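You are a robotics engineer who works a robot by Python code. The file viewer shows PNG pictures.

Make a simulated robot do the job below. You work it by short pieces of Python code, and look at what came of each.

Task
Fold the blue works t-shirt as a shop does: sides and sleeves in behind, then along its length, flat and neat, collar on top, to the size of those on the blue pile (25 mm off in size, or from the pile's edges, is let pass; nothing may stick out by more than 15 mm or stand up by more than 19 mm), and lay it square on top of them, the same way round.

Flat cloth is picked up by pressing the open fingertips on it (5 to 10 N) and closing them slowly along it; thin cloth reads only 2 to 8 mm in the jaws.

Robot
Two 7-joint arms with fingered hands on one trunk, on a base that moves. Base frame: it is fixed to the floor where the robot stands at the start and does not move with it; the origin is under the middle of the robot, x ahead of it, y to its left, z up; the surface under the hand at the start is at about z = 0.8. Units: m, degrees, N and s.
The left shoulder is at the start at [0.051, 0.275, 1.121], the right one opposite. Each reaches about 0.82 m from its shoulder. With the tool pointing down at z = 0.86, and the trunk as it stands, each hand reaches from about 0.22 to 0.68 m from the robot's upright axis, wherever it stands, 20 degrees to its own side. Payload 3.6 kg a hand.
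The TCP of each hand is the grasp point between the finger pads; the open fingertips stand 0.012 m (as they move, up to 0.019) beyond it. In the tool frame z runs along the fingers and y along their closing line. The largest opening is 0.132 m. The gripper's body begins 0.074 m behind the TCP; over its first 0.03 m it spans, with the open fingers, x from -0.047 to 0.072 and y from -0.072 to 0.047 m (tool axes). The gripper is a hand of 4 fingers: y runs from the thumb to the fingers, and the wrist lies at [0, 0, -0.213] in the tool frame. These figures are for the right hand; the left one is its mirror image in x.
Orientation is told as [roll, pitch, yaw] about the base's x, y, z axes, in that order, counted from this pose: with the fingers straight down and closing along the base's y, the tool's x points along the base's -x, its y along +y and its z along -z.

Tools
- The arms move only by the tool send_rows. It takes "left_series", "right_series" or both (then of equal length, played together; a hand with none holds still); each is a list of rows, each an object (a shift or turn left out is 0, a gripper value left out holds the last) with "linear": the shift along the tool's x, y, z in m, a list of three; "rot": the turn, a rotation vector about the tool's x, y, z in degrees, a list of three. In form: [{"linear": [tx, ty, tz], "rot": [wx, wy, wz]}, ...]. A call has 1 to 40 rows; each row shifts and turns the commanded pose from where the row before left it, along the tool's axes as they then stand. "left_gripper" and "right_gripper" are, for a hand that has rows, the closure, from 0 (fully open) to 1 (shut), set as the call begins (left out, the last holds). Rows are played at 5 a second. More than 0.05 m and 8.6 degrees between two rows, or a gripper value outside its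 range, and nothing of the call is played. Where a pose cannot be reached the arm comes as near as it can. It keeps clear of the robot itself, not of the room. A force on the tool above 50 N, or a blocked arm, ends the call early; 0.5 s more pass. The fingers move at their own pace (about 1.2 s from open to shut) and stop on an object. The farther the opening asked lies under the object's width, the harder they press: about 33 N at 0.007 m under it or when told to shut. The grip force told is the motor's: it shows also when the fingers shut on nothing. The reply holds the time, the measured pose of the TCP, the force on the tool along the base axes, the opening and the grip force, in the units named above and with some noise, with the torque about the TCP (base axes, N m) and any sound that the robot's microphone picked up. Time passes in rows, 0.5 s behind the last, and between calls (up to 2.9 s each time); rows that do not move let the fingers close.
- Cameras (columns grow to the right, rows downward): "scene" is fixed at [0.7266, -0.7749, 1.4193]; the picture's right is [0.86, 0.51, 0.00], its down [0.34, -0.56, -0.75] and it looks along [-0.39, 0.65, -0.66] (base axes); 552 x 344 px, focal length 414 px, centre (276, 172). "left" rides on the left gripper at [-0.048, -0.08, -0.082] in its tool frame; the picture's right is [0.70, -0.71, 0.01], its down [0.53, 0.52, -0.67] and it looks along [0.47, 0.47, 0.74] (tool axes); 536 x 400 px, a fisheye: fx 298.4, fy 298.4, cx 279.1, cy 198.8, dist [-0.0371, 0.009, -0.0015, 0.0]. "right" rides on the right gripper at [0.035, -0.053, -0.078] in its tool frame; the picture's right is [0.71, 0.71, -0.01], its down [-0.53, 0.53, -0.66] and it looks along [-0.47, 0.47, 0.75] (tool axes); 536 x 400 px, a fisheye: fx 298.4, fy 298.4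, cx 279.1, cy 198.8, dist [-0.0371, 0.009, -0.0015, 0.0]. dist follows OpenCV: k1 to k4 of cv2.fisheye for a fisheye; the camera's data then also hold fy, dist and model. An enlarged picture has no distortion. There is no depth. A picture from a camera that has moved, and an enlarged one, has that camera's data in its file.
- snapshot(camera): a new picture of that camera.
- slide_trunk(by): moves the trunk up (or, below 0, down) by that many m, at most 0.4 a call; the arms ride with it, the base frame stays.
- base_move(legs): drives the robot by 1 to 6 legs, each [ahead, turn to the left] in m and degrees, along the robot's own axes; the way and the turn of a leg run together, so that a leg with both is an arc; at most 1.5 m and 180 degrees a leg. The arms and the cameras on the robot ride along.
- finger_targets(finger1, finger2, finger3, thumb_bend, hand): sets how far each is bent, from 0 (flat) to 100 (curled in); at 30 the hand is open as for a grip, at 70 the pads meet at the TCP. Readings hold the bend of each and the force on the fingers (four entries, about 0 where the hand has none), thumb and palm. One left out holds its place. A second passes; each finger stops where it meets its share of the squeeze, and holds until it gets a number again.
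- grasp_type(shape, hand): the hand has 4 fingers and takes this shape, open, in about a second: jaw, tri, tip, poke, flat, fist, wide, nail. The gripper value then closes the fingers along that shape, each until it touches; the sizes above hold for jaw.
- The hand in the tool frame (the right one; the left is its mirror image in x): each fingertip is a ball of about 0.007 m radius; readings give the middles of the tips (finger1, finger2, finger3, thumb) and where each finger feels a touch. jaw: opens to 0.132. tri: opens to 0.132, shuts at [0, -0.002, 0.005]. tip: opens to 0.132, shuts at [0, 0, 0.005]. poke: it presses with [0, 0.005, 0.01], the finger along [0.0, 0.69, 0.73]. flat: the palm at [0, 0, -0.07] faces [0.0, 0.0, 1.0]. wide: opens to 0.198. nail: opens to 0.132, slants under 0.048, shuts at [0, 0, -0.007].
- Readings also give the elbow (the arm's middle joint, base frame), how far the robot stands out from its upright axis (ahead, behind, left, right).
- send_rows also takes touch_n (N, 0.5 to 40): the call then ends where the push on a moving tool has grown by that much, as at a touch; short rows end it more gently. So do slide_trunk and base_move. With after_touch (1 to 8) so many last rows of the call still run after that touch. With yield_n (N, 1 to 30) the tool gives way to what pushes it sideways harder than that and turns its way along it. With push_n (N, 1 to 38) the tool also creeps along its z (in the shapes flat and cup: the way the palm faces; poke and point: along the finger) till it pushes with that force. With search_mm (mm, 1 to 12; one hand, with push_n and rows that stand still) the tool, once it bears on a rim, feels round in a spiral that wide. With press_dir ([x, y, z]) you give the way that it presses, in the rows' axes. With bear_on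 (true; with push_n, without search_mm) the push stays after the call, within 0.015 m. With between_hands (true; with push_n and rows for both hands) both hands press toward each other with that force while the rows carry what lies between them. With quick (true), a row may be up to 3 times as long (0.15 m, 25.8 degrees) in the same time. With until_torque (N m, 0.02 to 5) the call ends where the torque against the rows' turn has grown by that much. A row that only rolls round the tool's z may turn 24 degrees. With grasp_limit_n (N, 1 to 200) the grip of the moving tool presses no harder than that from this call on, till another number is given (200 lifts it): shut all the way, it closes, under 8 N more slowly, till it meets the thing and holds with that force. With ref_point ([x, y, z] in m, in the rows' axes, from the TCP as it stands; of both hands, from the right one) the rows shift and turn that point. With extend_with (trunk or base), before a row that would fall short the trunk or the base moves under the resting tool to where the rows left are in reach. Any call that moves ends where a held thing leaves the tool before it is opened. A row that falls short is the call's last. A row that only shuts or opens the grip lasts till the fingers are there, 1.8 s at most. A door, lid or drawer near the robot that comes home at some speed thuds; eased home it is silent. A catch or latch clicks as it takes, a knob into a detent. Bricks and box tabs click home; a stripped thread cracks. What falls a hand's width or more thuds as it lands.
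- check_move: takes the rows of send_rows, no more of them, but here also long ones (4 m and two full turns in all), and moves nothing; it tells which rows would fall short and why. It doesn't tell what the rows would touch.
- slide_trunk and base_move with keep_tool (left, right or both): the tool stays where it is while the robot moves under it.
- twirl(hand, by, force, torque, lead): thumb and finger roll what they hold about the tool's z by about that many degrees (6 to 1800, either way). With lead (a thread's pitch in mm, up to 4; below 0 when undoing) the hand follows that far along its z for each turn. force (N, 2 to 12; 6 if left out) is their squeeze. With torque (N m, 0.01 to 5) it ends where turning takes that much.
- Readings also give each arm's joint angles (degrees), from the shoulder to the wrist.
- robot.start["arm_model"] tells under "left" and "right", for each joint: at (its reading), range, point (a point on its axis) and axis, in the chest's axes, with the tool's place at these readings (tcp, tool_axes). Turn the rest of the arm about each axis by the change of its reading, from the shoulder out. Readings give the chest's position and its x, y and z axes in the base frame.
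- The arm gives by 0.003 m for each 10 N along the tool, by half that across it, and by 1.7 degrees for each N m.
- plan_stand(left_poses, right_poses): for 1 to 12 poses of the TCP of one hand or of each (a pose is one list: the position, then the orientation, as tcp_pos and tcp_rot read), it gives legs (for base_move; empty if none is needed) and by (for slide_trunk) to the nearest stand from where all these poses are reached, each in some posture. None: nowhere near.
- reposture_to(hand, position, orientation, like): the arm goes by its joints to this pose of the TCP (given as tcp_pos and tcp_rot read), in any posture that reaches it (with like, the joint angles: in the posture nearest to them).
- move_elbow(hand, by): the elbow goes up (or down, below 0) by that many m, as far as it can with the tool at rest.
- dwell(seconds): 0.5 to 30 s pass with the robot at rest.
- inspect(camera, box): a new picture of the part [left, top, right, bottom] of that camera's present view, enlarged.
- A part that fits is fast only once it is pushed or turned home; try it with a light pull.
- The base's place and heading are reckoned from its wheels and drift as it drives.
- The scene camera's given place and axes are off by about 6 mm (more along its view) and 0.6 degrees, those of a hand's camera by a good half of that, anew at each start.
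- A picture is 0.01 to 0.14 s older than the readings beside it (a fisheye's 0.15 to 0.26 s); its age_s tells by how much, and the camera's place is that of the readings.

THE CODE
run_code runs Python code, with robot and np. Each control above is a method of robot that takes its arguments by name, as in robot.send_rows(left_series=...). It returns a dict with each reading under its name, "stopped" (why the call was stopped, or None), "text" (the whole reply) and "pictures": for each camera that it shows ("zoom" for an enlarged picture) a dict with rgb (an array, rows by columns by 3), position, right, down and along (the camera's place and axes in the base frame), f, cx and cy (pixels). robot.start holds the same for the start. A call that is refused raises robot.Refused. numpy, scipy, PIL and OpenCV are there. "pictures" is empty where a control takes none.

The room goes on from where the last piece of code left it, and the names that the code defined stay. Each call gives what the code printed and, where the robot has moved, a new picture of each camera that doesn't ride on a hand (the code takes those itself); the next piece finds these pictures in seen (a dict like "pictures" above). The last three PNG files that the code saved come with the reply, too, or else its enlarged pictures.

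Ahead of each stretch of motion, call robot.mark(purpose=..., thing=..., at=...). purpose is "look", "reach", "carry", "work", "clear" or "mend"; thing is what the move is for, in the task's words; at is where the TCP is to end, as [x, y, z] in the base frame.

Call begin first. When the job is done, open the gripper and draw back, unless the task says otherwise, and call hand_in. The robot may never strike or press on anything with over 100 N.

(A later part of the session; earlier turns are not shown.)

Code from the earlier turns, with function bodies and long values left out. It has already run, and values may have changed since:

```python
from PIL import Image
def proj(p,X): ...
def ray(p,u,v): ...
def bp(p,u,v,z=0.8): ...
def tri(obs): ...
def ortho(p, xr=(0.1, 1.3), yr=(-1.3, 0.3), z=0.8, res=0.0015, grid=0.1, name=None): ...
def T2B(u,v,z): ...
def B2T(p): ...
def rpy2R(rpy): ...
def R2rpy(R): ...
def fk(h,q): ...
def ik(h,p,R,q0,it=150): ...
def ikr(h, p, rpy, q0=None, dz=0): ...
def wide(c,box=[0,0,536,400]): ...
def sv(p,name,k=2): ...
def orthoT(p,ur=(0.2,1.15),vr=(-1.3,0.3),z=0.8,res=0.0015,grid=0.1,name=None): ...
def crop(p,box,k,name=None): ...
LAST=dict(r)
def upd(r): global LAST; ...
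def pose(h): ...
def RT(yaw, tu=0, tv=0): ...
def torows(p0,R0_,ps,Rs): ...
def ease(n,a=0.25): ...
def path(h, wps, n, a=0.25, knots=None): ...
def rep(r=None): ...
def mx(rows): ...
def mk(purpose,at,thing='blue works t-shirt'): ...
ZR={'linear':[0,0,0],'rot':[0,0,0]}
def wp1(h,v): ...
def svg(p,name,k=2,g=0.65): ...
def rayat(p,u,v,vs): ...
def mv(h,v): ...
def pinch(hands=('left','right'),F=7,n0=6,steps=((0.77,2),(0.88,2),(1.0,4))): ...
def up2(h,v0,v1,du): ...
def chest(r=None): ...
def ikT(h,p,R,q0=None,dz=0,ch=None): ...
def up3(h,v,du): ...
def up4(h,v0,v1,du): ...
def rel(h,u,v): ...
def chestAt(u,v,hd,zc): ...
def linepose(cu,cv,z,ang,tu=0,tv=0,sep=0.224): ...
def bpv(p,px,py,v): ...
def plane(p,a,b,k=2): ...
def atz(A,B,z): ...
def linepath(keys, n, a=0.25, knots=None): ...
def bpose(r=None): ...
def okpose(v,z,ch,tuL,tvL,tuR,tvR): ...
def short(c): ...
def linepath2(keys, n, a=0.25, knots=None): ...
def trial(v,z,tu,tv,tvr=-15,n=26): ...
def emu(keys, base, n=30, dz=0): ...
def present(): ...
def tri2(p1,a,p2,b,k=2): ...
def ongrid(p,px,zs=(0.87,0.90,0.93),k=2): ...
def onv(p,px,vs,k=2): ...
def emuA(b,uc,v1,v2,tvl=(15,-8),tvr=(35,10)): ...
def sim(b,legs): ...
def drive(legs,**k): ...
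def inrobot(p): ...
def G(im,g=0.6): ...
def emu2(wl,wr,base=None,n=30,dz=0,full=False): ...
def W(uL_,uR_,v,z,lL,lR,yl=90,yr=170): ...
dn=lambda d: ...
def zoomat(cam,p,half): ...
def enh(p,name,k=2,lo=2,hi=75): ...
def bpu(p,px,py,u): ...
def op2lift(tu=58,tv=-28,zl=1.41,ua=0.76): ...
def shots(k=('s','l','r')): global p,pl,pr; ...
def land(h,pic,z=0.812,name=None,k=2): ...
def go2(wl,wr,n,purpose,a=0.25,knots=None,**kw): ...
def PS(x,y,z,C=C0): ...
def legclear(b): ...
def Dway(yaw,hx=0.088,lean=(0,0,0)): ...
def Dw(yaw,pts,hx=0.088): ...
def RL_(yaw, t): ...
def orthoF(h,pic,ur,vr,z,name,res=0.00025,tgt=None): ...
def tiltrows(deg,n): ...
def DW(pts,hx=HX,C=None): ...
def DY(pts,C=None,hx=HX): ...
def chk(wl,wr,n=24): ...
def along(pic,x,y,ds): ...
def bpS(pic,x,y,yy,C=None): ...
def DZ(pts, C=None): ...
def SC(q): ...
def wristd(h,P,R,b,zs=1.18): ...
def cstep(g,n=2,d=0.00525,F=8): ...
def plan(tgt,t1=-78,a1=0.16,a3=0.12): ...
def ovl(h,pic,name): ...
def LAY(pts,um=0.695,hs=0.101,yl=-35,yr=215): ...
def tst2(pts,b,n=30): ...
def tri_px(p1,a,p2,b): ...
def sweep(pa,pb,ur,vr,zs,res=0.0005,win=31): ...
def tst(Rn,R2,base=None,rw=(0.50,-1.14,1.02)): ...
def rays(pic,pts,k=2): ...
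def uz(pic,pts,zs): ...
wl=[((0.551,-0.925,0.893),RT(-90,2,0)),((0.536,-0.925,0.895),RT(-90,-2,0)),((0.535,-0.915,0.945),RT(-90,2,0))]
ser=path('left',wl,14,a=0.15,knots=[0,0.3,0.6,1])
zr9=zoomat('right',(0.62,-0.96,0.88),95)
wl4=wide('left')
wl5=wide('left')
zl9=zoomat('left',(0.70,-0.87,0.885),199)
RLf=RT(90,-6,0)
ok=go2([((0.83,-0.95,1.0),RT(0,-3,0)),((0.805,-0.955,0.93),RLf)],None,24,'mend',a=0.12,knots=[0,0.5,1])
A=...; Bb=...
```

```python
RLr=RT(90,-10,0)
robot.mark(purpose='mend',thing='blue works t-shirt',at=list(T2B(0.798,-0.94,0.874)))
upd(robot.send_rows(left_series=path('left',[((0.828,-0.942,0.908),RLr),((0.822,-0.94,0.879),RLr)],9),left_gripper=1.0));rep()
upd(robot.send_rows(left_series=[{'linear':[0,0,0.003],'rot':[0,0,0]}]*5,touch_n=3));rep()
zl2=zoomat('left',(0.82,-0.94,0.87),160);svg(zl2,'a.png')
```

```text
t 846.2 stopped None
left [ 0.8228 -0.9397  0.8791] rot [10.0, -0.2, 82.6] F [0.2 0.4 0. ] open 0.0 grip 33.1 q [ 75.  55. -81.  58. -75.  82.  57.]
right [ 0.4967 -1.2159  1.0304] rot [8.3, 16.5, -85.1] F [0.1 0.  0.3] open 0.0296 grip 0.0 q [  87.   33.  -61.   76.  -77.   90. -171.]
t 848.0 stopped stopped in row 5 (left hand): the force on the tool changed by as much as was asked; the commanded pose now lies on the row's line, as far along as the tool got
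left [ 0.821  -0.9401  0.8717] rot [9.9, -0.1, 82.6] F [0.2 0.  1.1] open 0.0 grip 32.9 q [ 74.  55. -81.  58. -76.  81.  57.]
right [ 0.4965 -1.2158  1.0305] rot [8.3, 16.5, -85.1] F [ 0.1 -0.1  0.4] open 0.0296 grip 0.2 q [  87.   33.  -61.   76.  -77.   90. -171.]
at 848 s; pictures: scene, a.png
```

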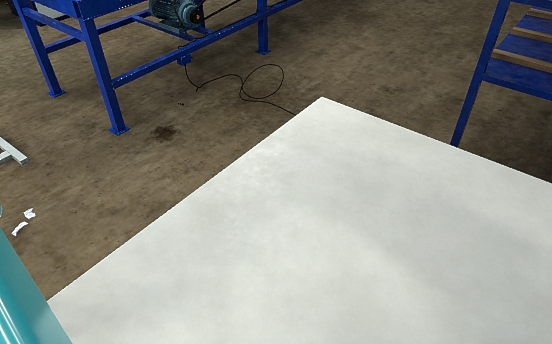

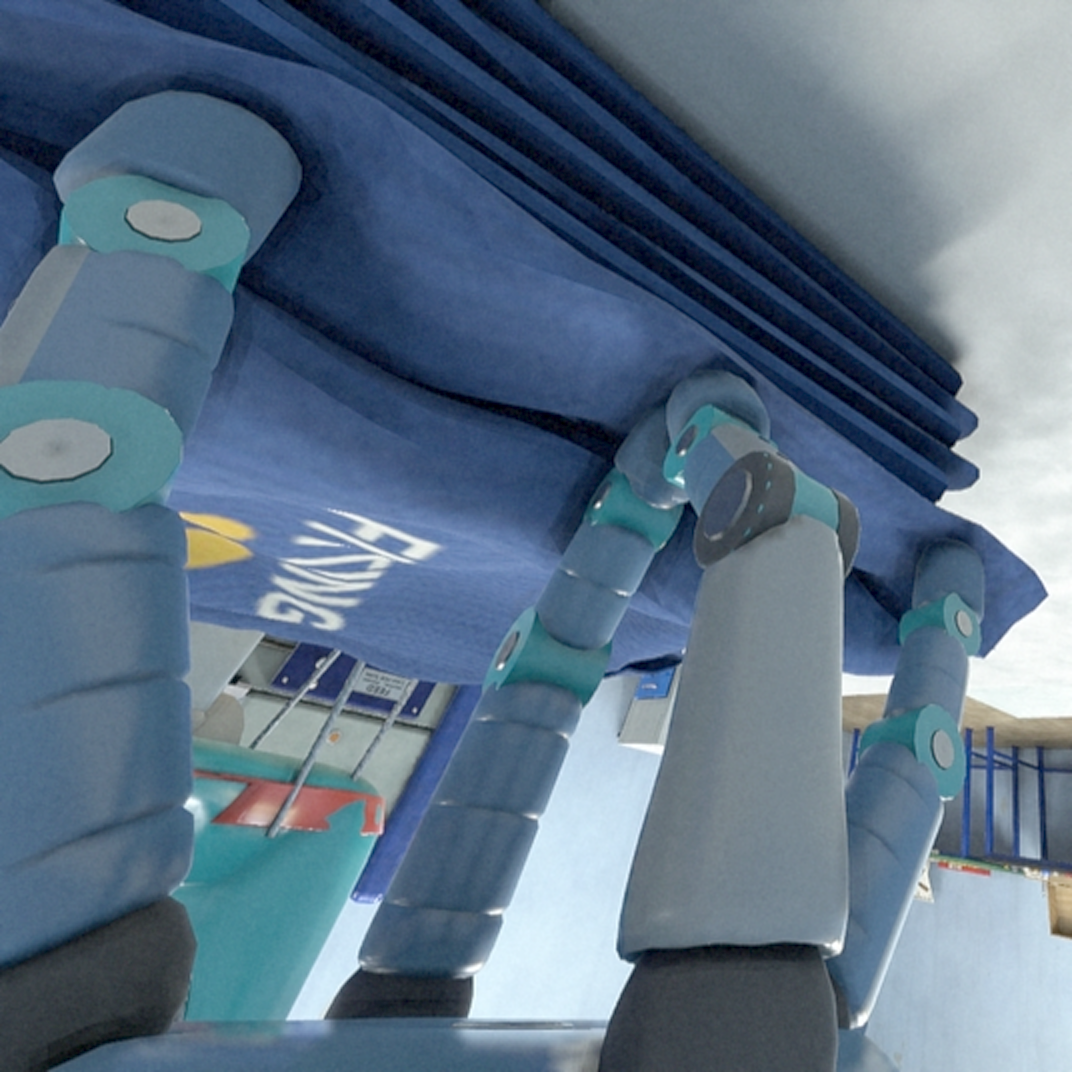

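```python
upd(robot.send_rows(left_series=path('left',[((0.800,-0.94,0.871),RLr)],7)));rep()
zl2=zoomat('left',(0.81,-0.94,0.87),160);svg(zl2,'b.png')
upd(robot.send_rows(left_series=path('left',[((0.802,-0.94,0.89),RLr),((0.803,-0.945,0.92),RT(90,-8,0)),((0.80,-0.955,0.935),RLf)],10),left_gripper=0.76));rep()
zl3=zoomat('left',(0.81,-0.95,0.88),160);svg(zl3,'a.png')
wl7=wide('left')
A=G(orthoT(wl7,ur=(0.76,0.87),vr=(-1.07,-0.72),z=0.862,res=0.0003,grid=0.01));Bb=G(orthoT(wl7,ur=(0.76,0.87),vr=(-1.07,-0.72),z=0.888,res=0.0003,grid=0.01))
Image.fromarray(np.vstack([A,Bb])).save('o.png');print(B2T(np.array(zl3['position'])))
```

```text
t 849.7 stopped None
left [ 0.8017 -0.9402  0.8713] rot [9.8, -0.1, 83.1] F [ 2.1 -0.1  3.6] open 0.0 grip 32.9 q [ 74.  57. -81.  65. -76.  80.  62.]
right [ 0.4966 -1.2158  1.0304] rot [8.3, 16.5, -85.1] F [0.  0.  0.4] open 0.0296 grip 0.1 q [  87.   33.  -61.   76.  -77.   90. -171.]
t 852.1 stopped None
left [ 0.7989 -0.9544  0.9332] rot [6.3, 0.1, 82.8] F [ 0.1 -0.1  0.1] open 0.0331 grip 0.0 q [ 80.  60. -80.  71. -77.  84.  68.]
right [ 0.4966 -1.2158  1.0304] rot [8.3, 16.5, -85.1] F [0.  0.  0.6] open 0.0296 grip 0.0 q [  87.   33.  -61.   76.  -77.   90. -171.]
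[ 0.89763106 -0.91239148  0.9992    ]
at 852 s; pictures: scene, b.png, a.png, o.png
```

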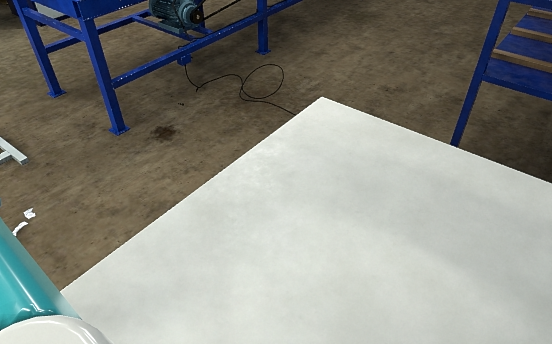

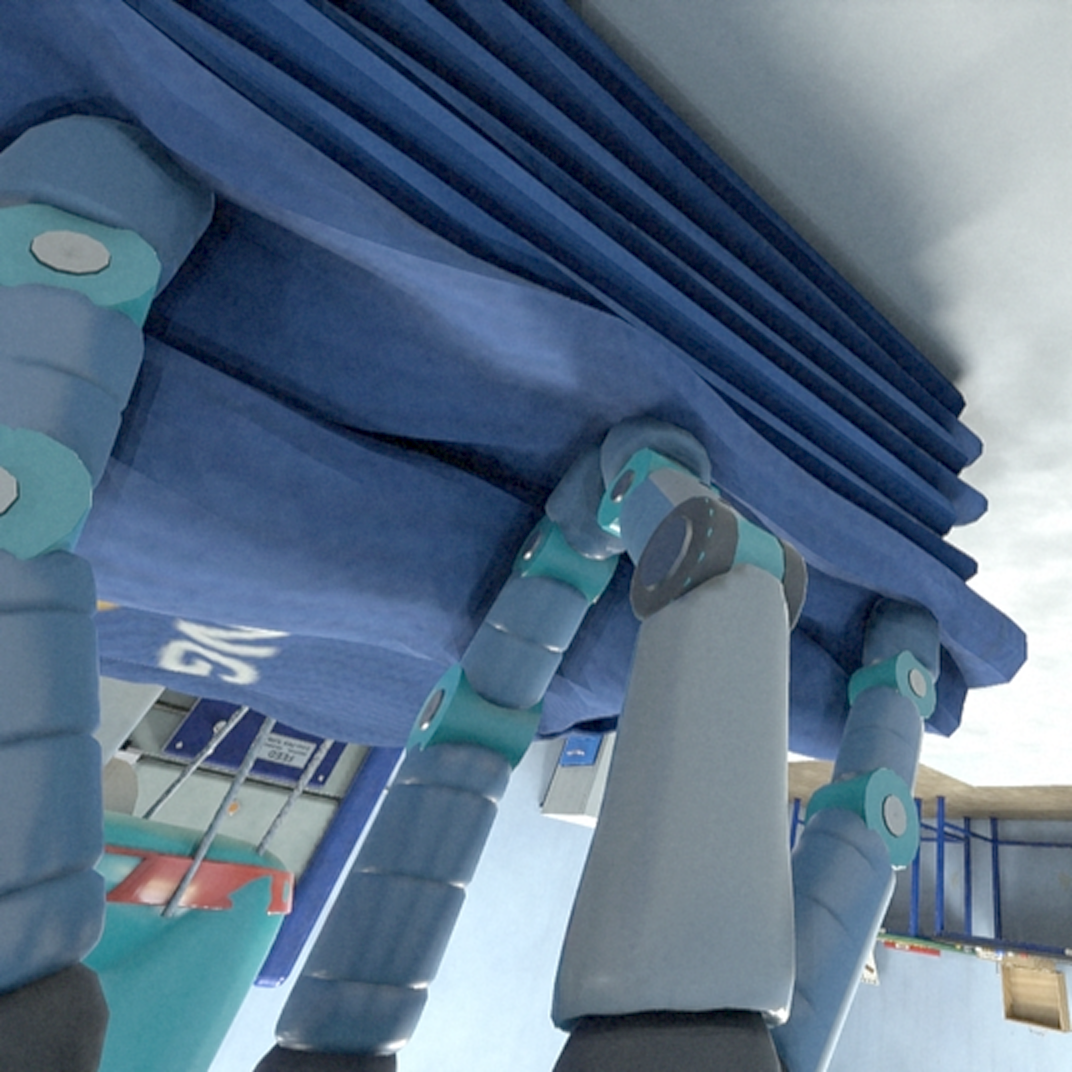

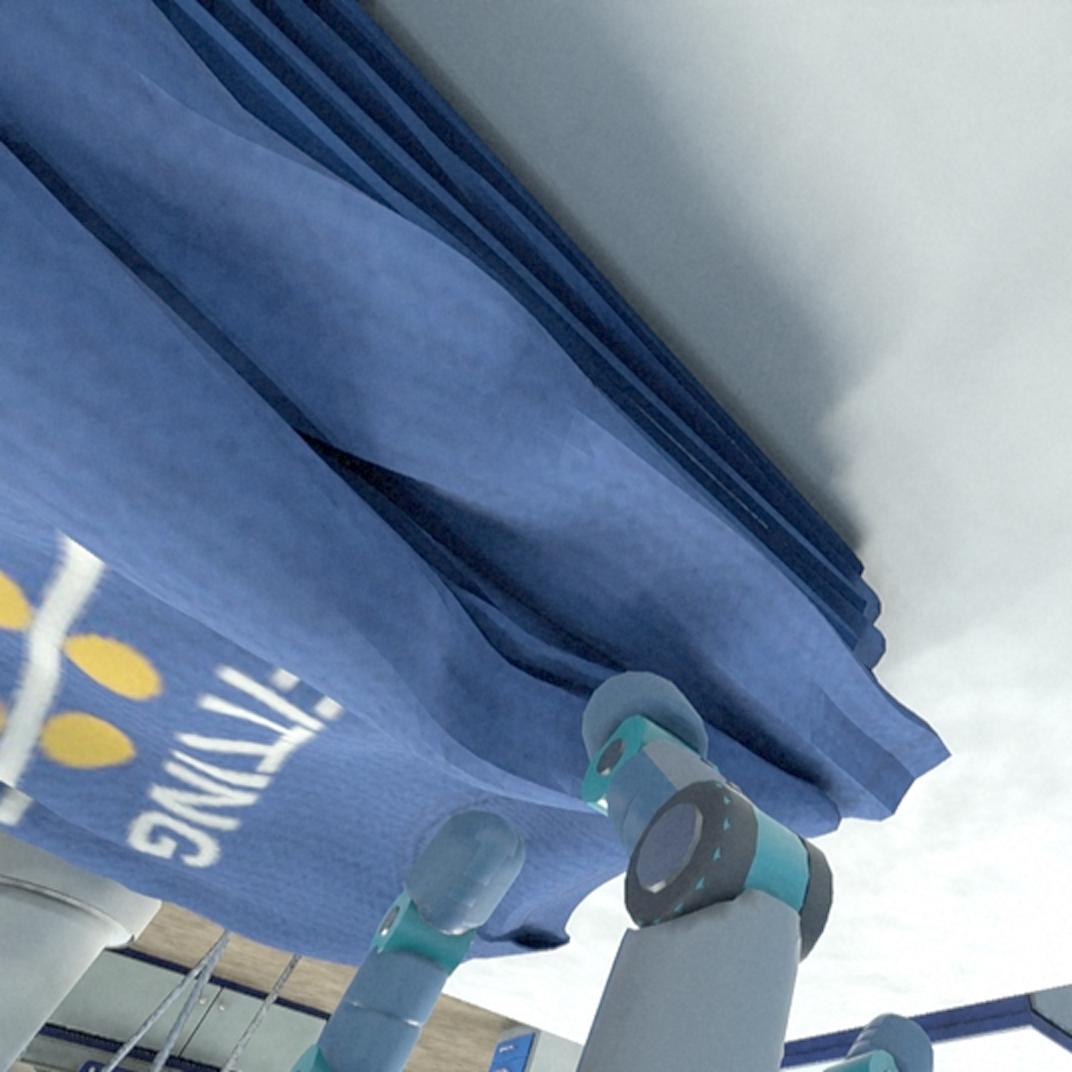

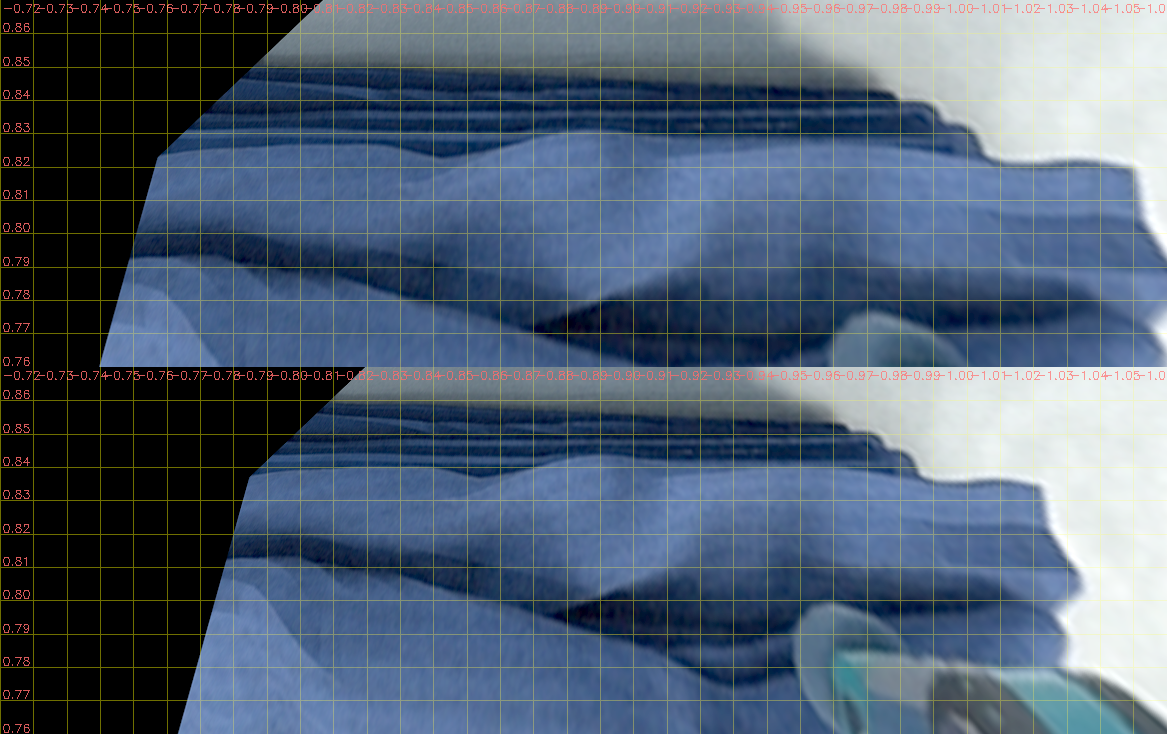

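```python
zrS=zoomat('right',(0.60,-0.95,0.88),80)
robot.mark(purpose='mend',thing='blue works t-shirt',at=list(T2B(0.789,-0.955,0.888)))
upd(robot.send_rows(left_series=path('left',[((0.794,-0.955,0.908),RT(90,-8,0)),((0.789,-0.955,0.888),RT(90,-10,0))],7)));rep()
zl4=zoomat('left',(0.79,-0.955,0.885),150);svg(zl4,'a.png');svg(zrS,'b.png')
```

```text
t 853.9 stopped None
left [ 0.7893 -0.9561  0.8888] rot [10.0, 0.1, 82.8] F [0.1 0.1 1.2] open 0.0319 grip 0.1 q [ 76.  57. -80.  68. -76.  81.  65.]
right [ 0.4966 -1.2159  1.0304] rot [8.3, 16.5, -85.1] F [ 0.3 -0.2  0.3] open 0.0296 grip 0.1 q [  87.   33.  -61.   76.  -77.   90. -171.]
at 854 s; pictures: scene, a.png, b.png
```

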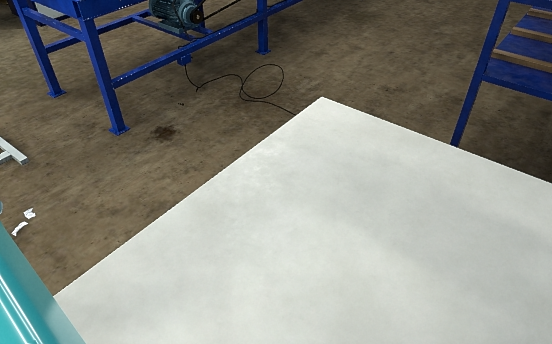

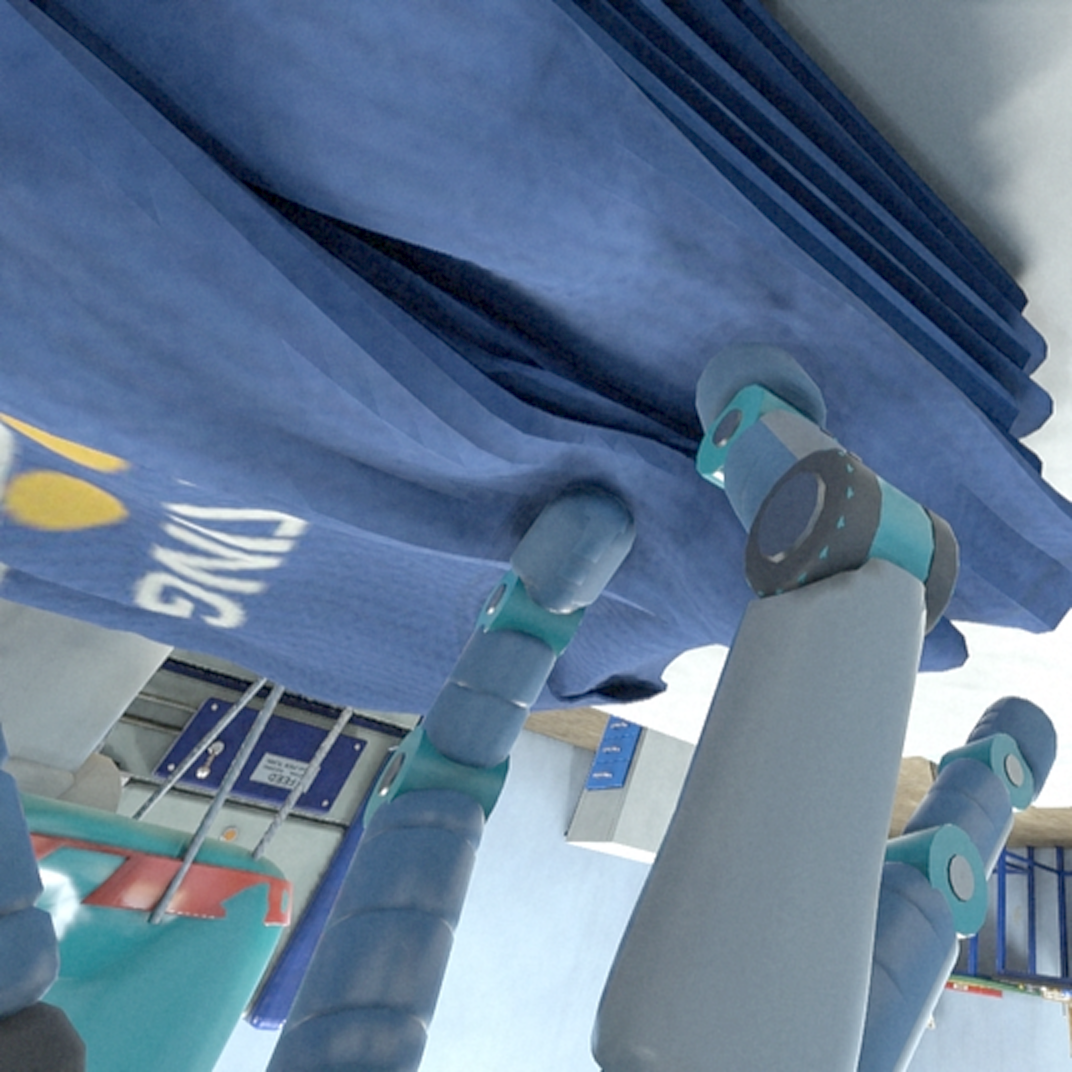

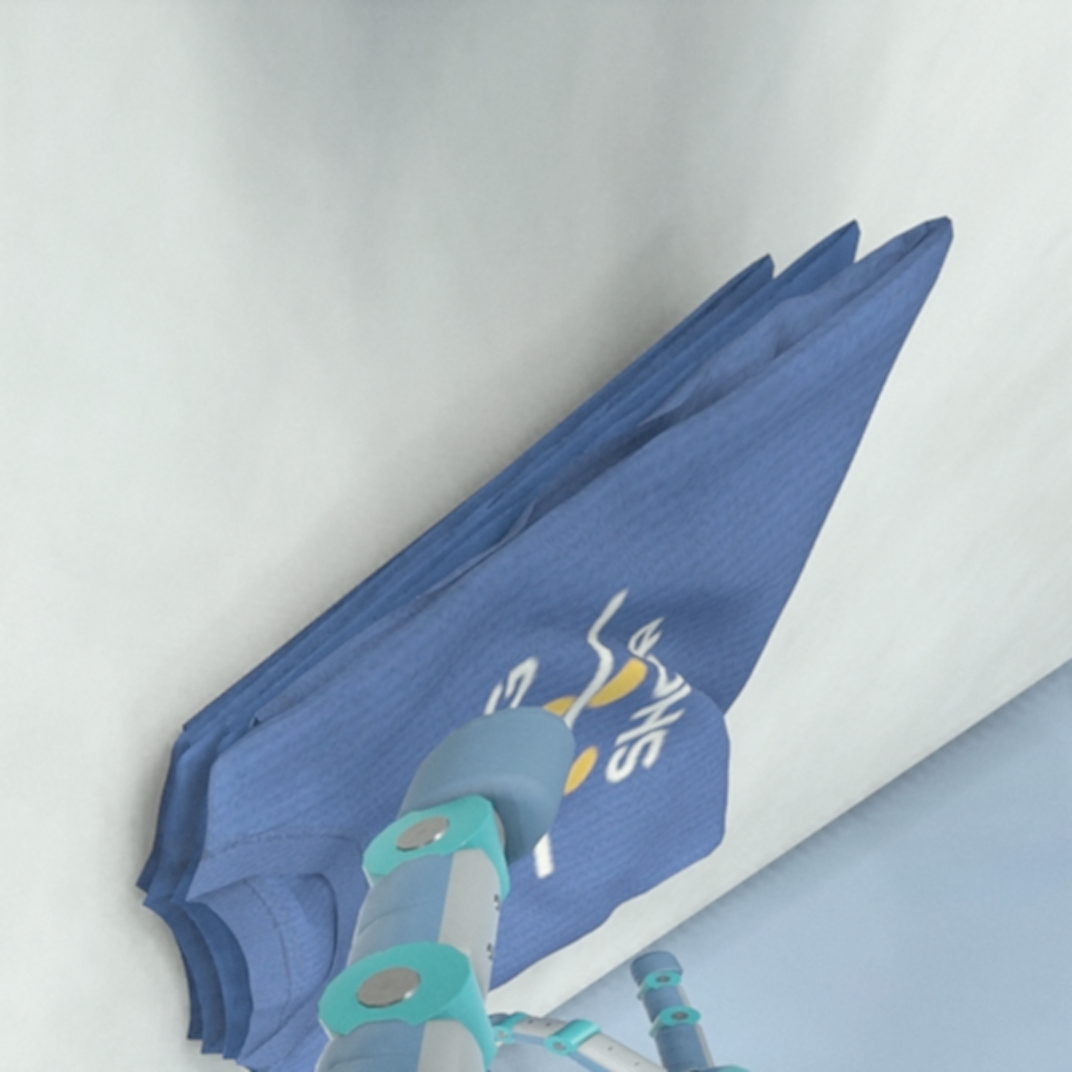

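```python
Rq=RT(90,-12,0)
upd(robot.send_rows(left_series=path('left',[((0.787,-0.957,0.902),Rq),((0.779,-0.959,0.902),Rq),((0.778,-0.96,0.8895),Rq)],7)));rep()
zl4=zoomat('left',(0.785,-0.96,0.885),150);svg(zl4,'b.png')
upd(robot.send_rows(left_series=[ZR]*2,left_gripper=0.88))
upd(robot.send_rows(left_series=[ZR]*4,left_gripper=1.0));rep()
if LAST['left_opening']>0.002:
    upd(robot.send_rows(left_series=path('left',[((0.783,-0.96,0.906),Rq)],4)));rep()
zl5=zoomat('left',(0.79,-0.96,0.89),160);svg(zl5,'a.png')
```

```text
t 855.5 stopped None
left [ 0.7777 -0.9588  0.8896] rot [11.9, 0.1, 82.8] F [-0.1 -0.1  0.4] open 0.0308 grip 0.1 q [ 76.  57. -80.  68. -75.  82.  66.]
right [ 0.4967 -1.2158  1.0304] rot [8.3, 16.5, -85.1] F [ 0.2 -0.1  0.3] open 0.0296 grip 0.1 q [  87.   33.  -61.   76.  -77.   90. -171.]
t 858.5 stopped None
left [ 0.7779 -0.9588  0.89  ] rot [11.8, 0.1, 82.8] F [0.2 0.2 0.8] open 0.0129 grip 32.3 q [ 76.  57. -80.  68. -75.  82.  66.]
right [ 0.4967 -1.2158  1.0304] rot [8.3, 16.5, -85.1] F [ 0.1 -0.1  0.2] open 0.0296 grip 0.1 q [  87.   33.  -61.   76.  -77.   90. -171.]
t 859.9 stopped None
left [ 0.783  -0.9603  0.9049] rot [12.2, -0.3, 82.9] F [-0.5  0.   0. ] open 0.0129 grip 33.3 q [ 77.  56. -80.  66. -74.  84.  65.]
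right [ 0.4967 -1.2159  1.0304] rot [8.3, 16.5, -85.1] F [ 0.  -0.1  0.4] open 0.0296 grip 0.1 q [  87.   33.  -61.   76.  -77.   90. -171.]
at 860 s; pictures: scene, b.png, a.png
```

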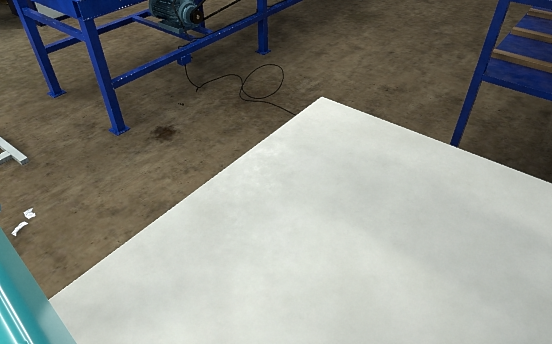

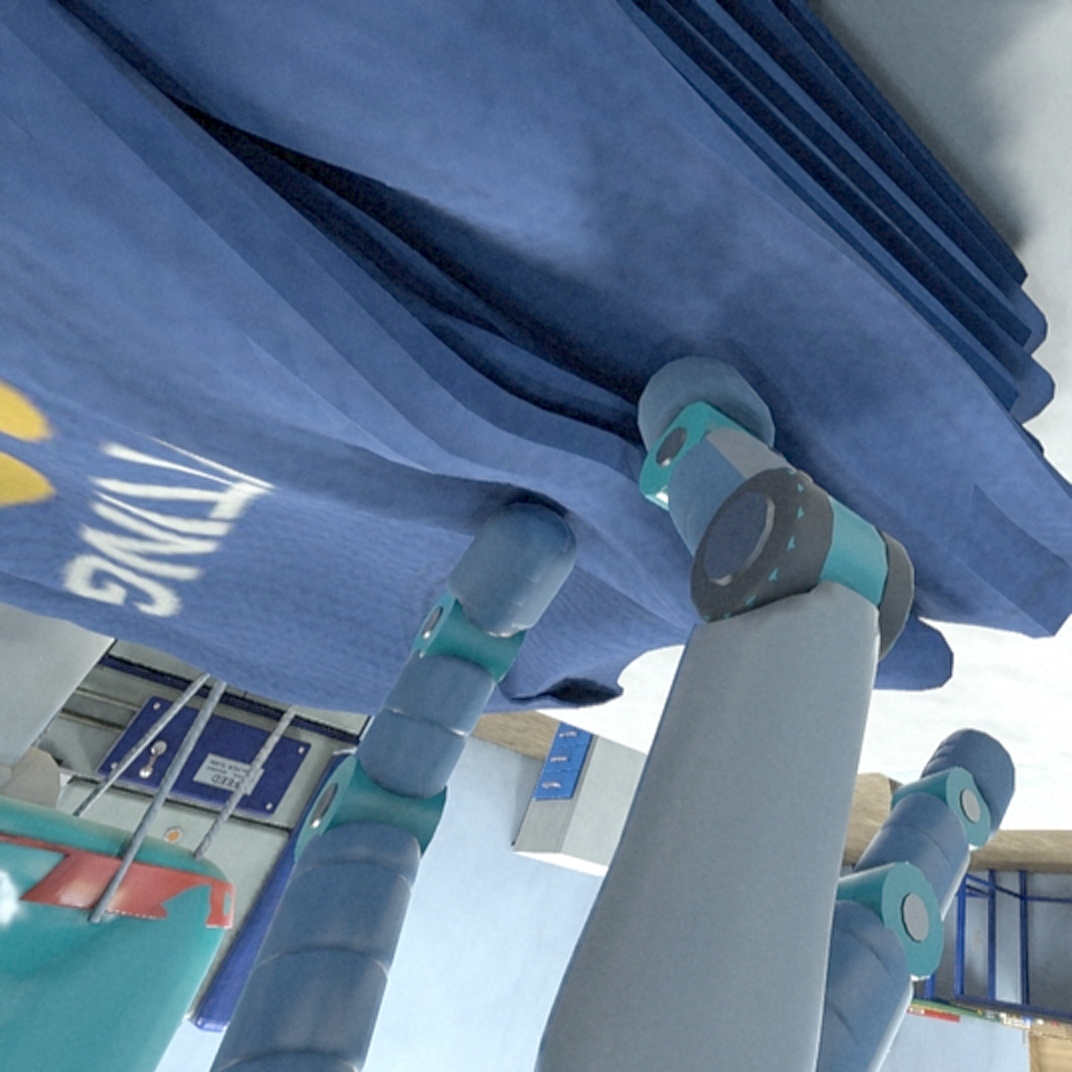

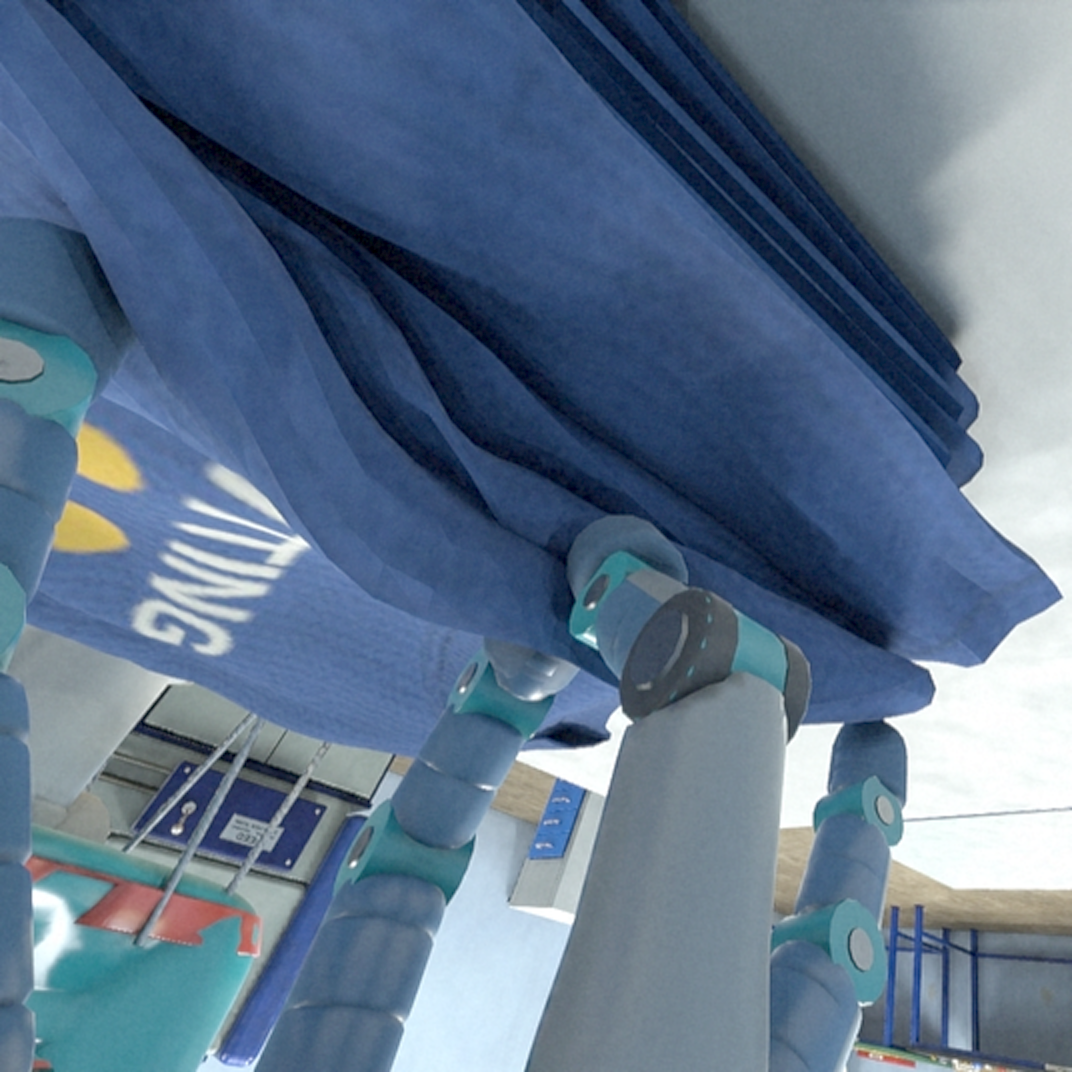

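```python
robot.mark(purpose='mend',thing='blue works t-shirt',at=list(T2B(0.805,-0.96,0.90)))
upd(robot.send_rows(left_series=path('left',[((0.795,-0.96,0.908),RT(90,-10,0)),((0.805,-0.96,0.903),RT(90,-8,0))],6)));rep()
zl5=zoomat('left',(0.80,-0.95,0.885),170);svg(zl5,'a.png')
zrT=zoomat('right',(0.60,-0.95,0.88),80);svg(zrT,'b.png')
A=G(orthoT(zrS,ur=(0.51,0.70),vr=(-1.08,-0.68),z=0.883,res=0.0004,grid=0.01));Bb=G(orthoT(zrT,ur=(0.51,0.70),vr=(-1.08,-0.68),z=0.883,res=0.0004,grid=0.01))
Image.fromarray(np.vstack([A,Bb])).save('o.png')
```

```text
t 861.4 stopped None
left [ 0.8046 -0.9597  0.9033] rot [7.8, 0.0, 82.7] F [-0.3 -0.  -0.3] open 0.0129 grip 32.8 q [ 78.  56. -80.  65. -77.  82.  64.]
right [ 0.4967 -1.2158  1.0304] rot [8.3, 16.5, -85.1] F [ 0.1 -0.1  0.2] open 0.0296 grip 0.2 q [  87.   33.  -61.   76.  -77.   90. -171.]
at 861 s; pictures: scene, a.png, b.png, o.png
```

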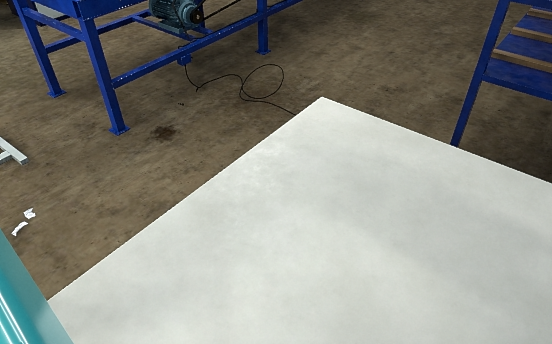

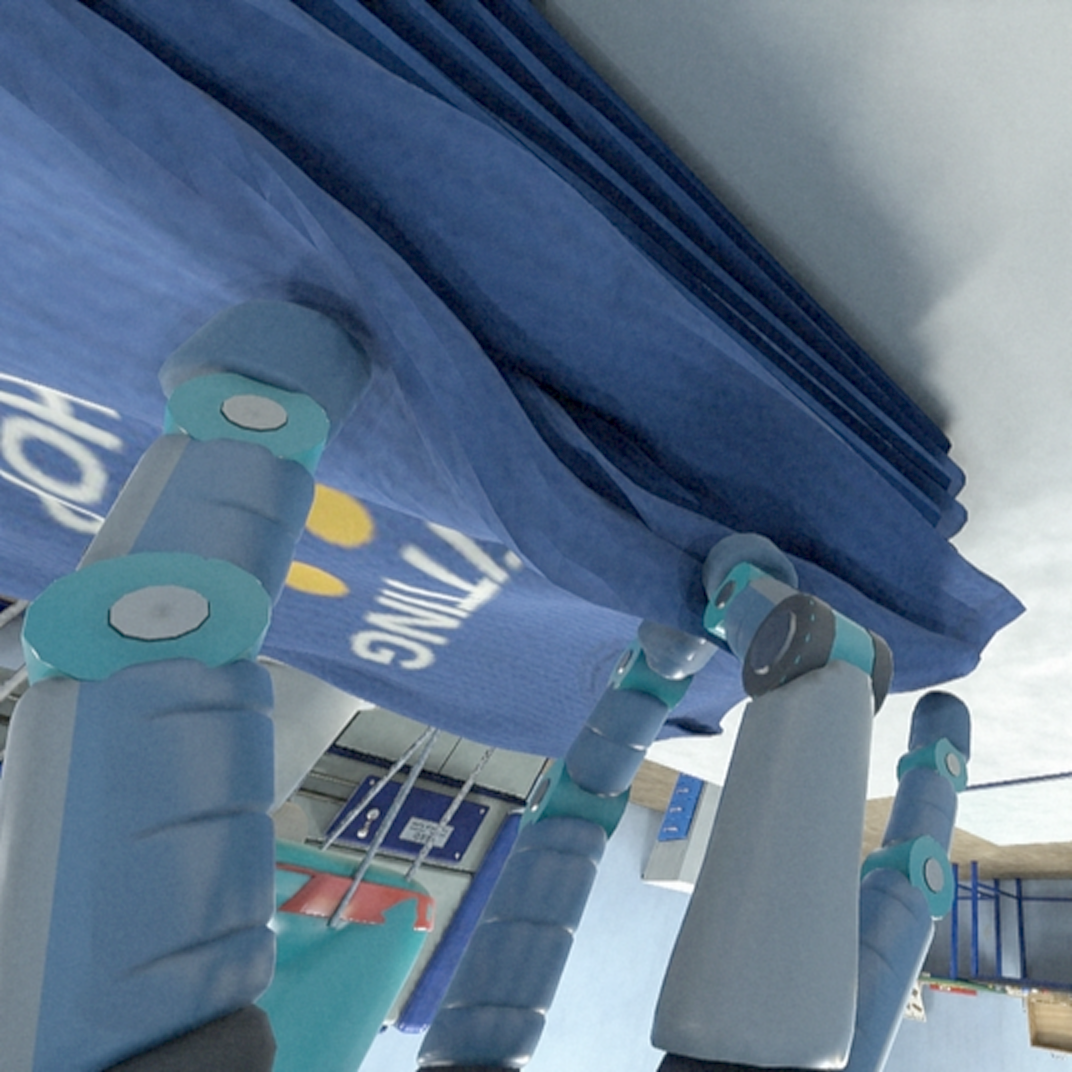

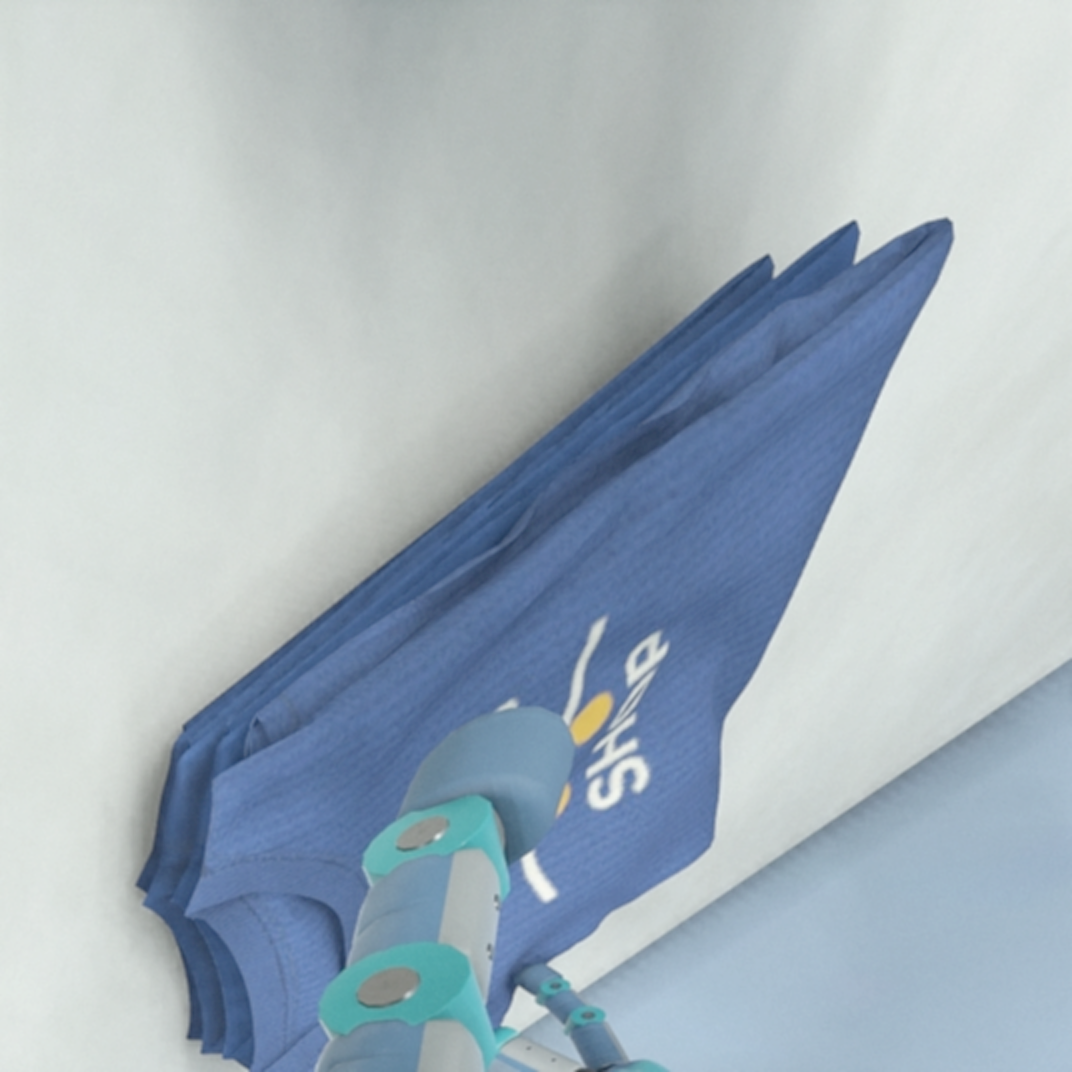

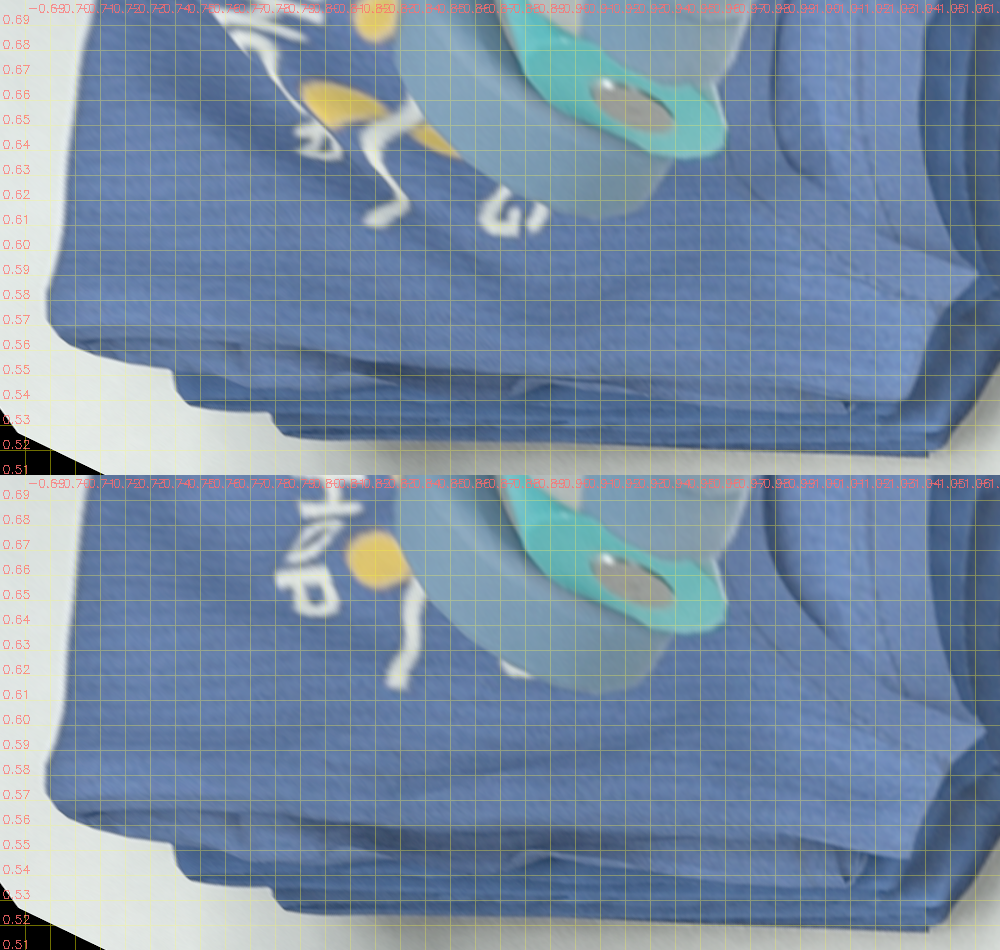

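```python
upd(robot.send_rows(left_series=path('left',[((0.805,-0.96,0.893),RT(90,-5,0))],3)))
wl=[((0.813,-0.96,0.892),RT(90,-1,0)),((0.829,-0.96,0.894),RT(90,2,0)),((0.83,-0.95,0.95),RT(90,0,0))]
ser=path('left',wl,14,a=0.15,knots=[0,0.3,0.6,1])
upd(robot.send_rows(left_series=ser,left_gripper=0.76));rep()
zl6=zoomat('left',(0.79,-0.92,0.885),170);svg(zl6,'a.png')
zrT=zoomat('right',(0.64,-0.93,0.88),100);svg(zrT,'b.png')
wl8=wide('left')
A=G(orthoT(wl8,ur=(0.76,0.87),vr=(-1.07,-0.69),z=0.862,res=0.0003,grid=0.01));Bb=G(orthoT(wl8,ur=(0.76,0.87),vr=(-1.07,-0.69),z=0.885,res=0.0003,grid=0.01))
Image.fromarray(np.vstack([A,Bb])).save('o.png'); print(B2T(np.array(zl6['position'])))
```

```text
t 865.6 stopped None
left [ 0.8309 -0.9496  0.9498] rot [0.0, 0.0, 82.7] F [-0.5 -0.1 -0.2] open 0.0315 grip 0.0 q [ 82.  60. -80.  69. -82.  83.  66.]
right [ 0.4968 -1.2158  1.0304] rot [8.3, 16.5, -85.1] F [ 0.1 -0.2  0.2] open 0.0296 grip 0.1 q [  87.   33.  -61.   76.  -77.   90. -171.]
[ 0.92243288 -0.90845192  1.024     ]
at 866 s; pictures: scene, a.png, b.png, o.png
```

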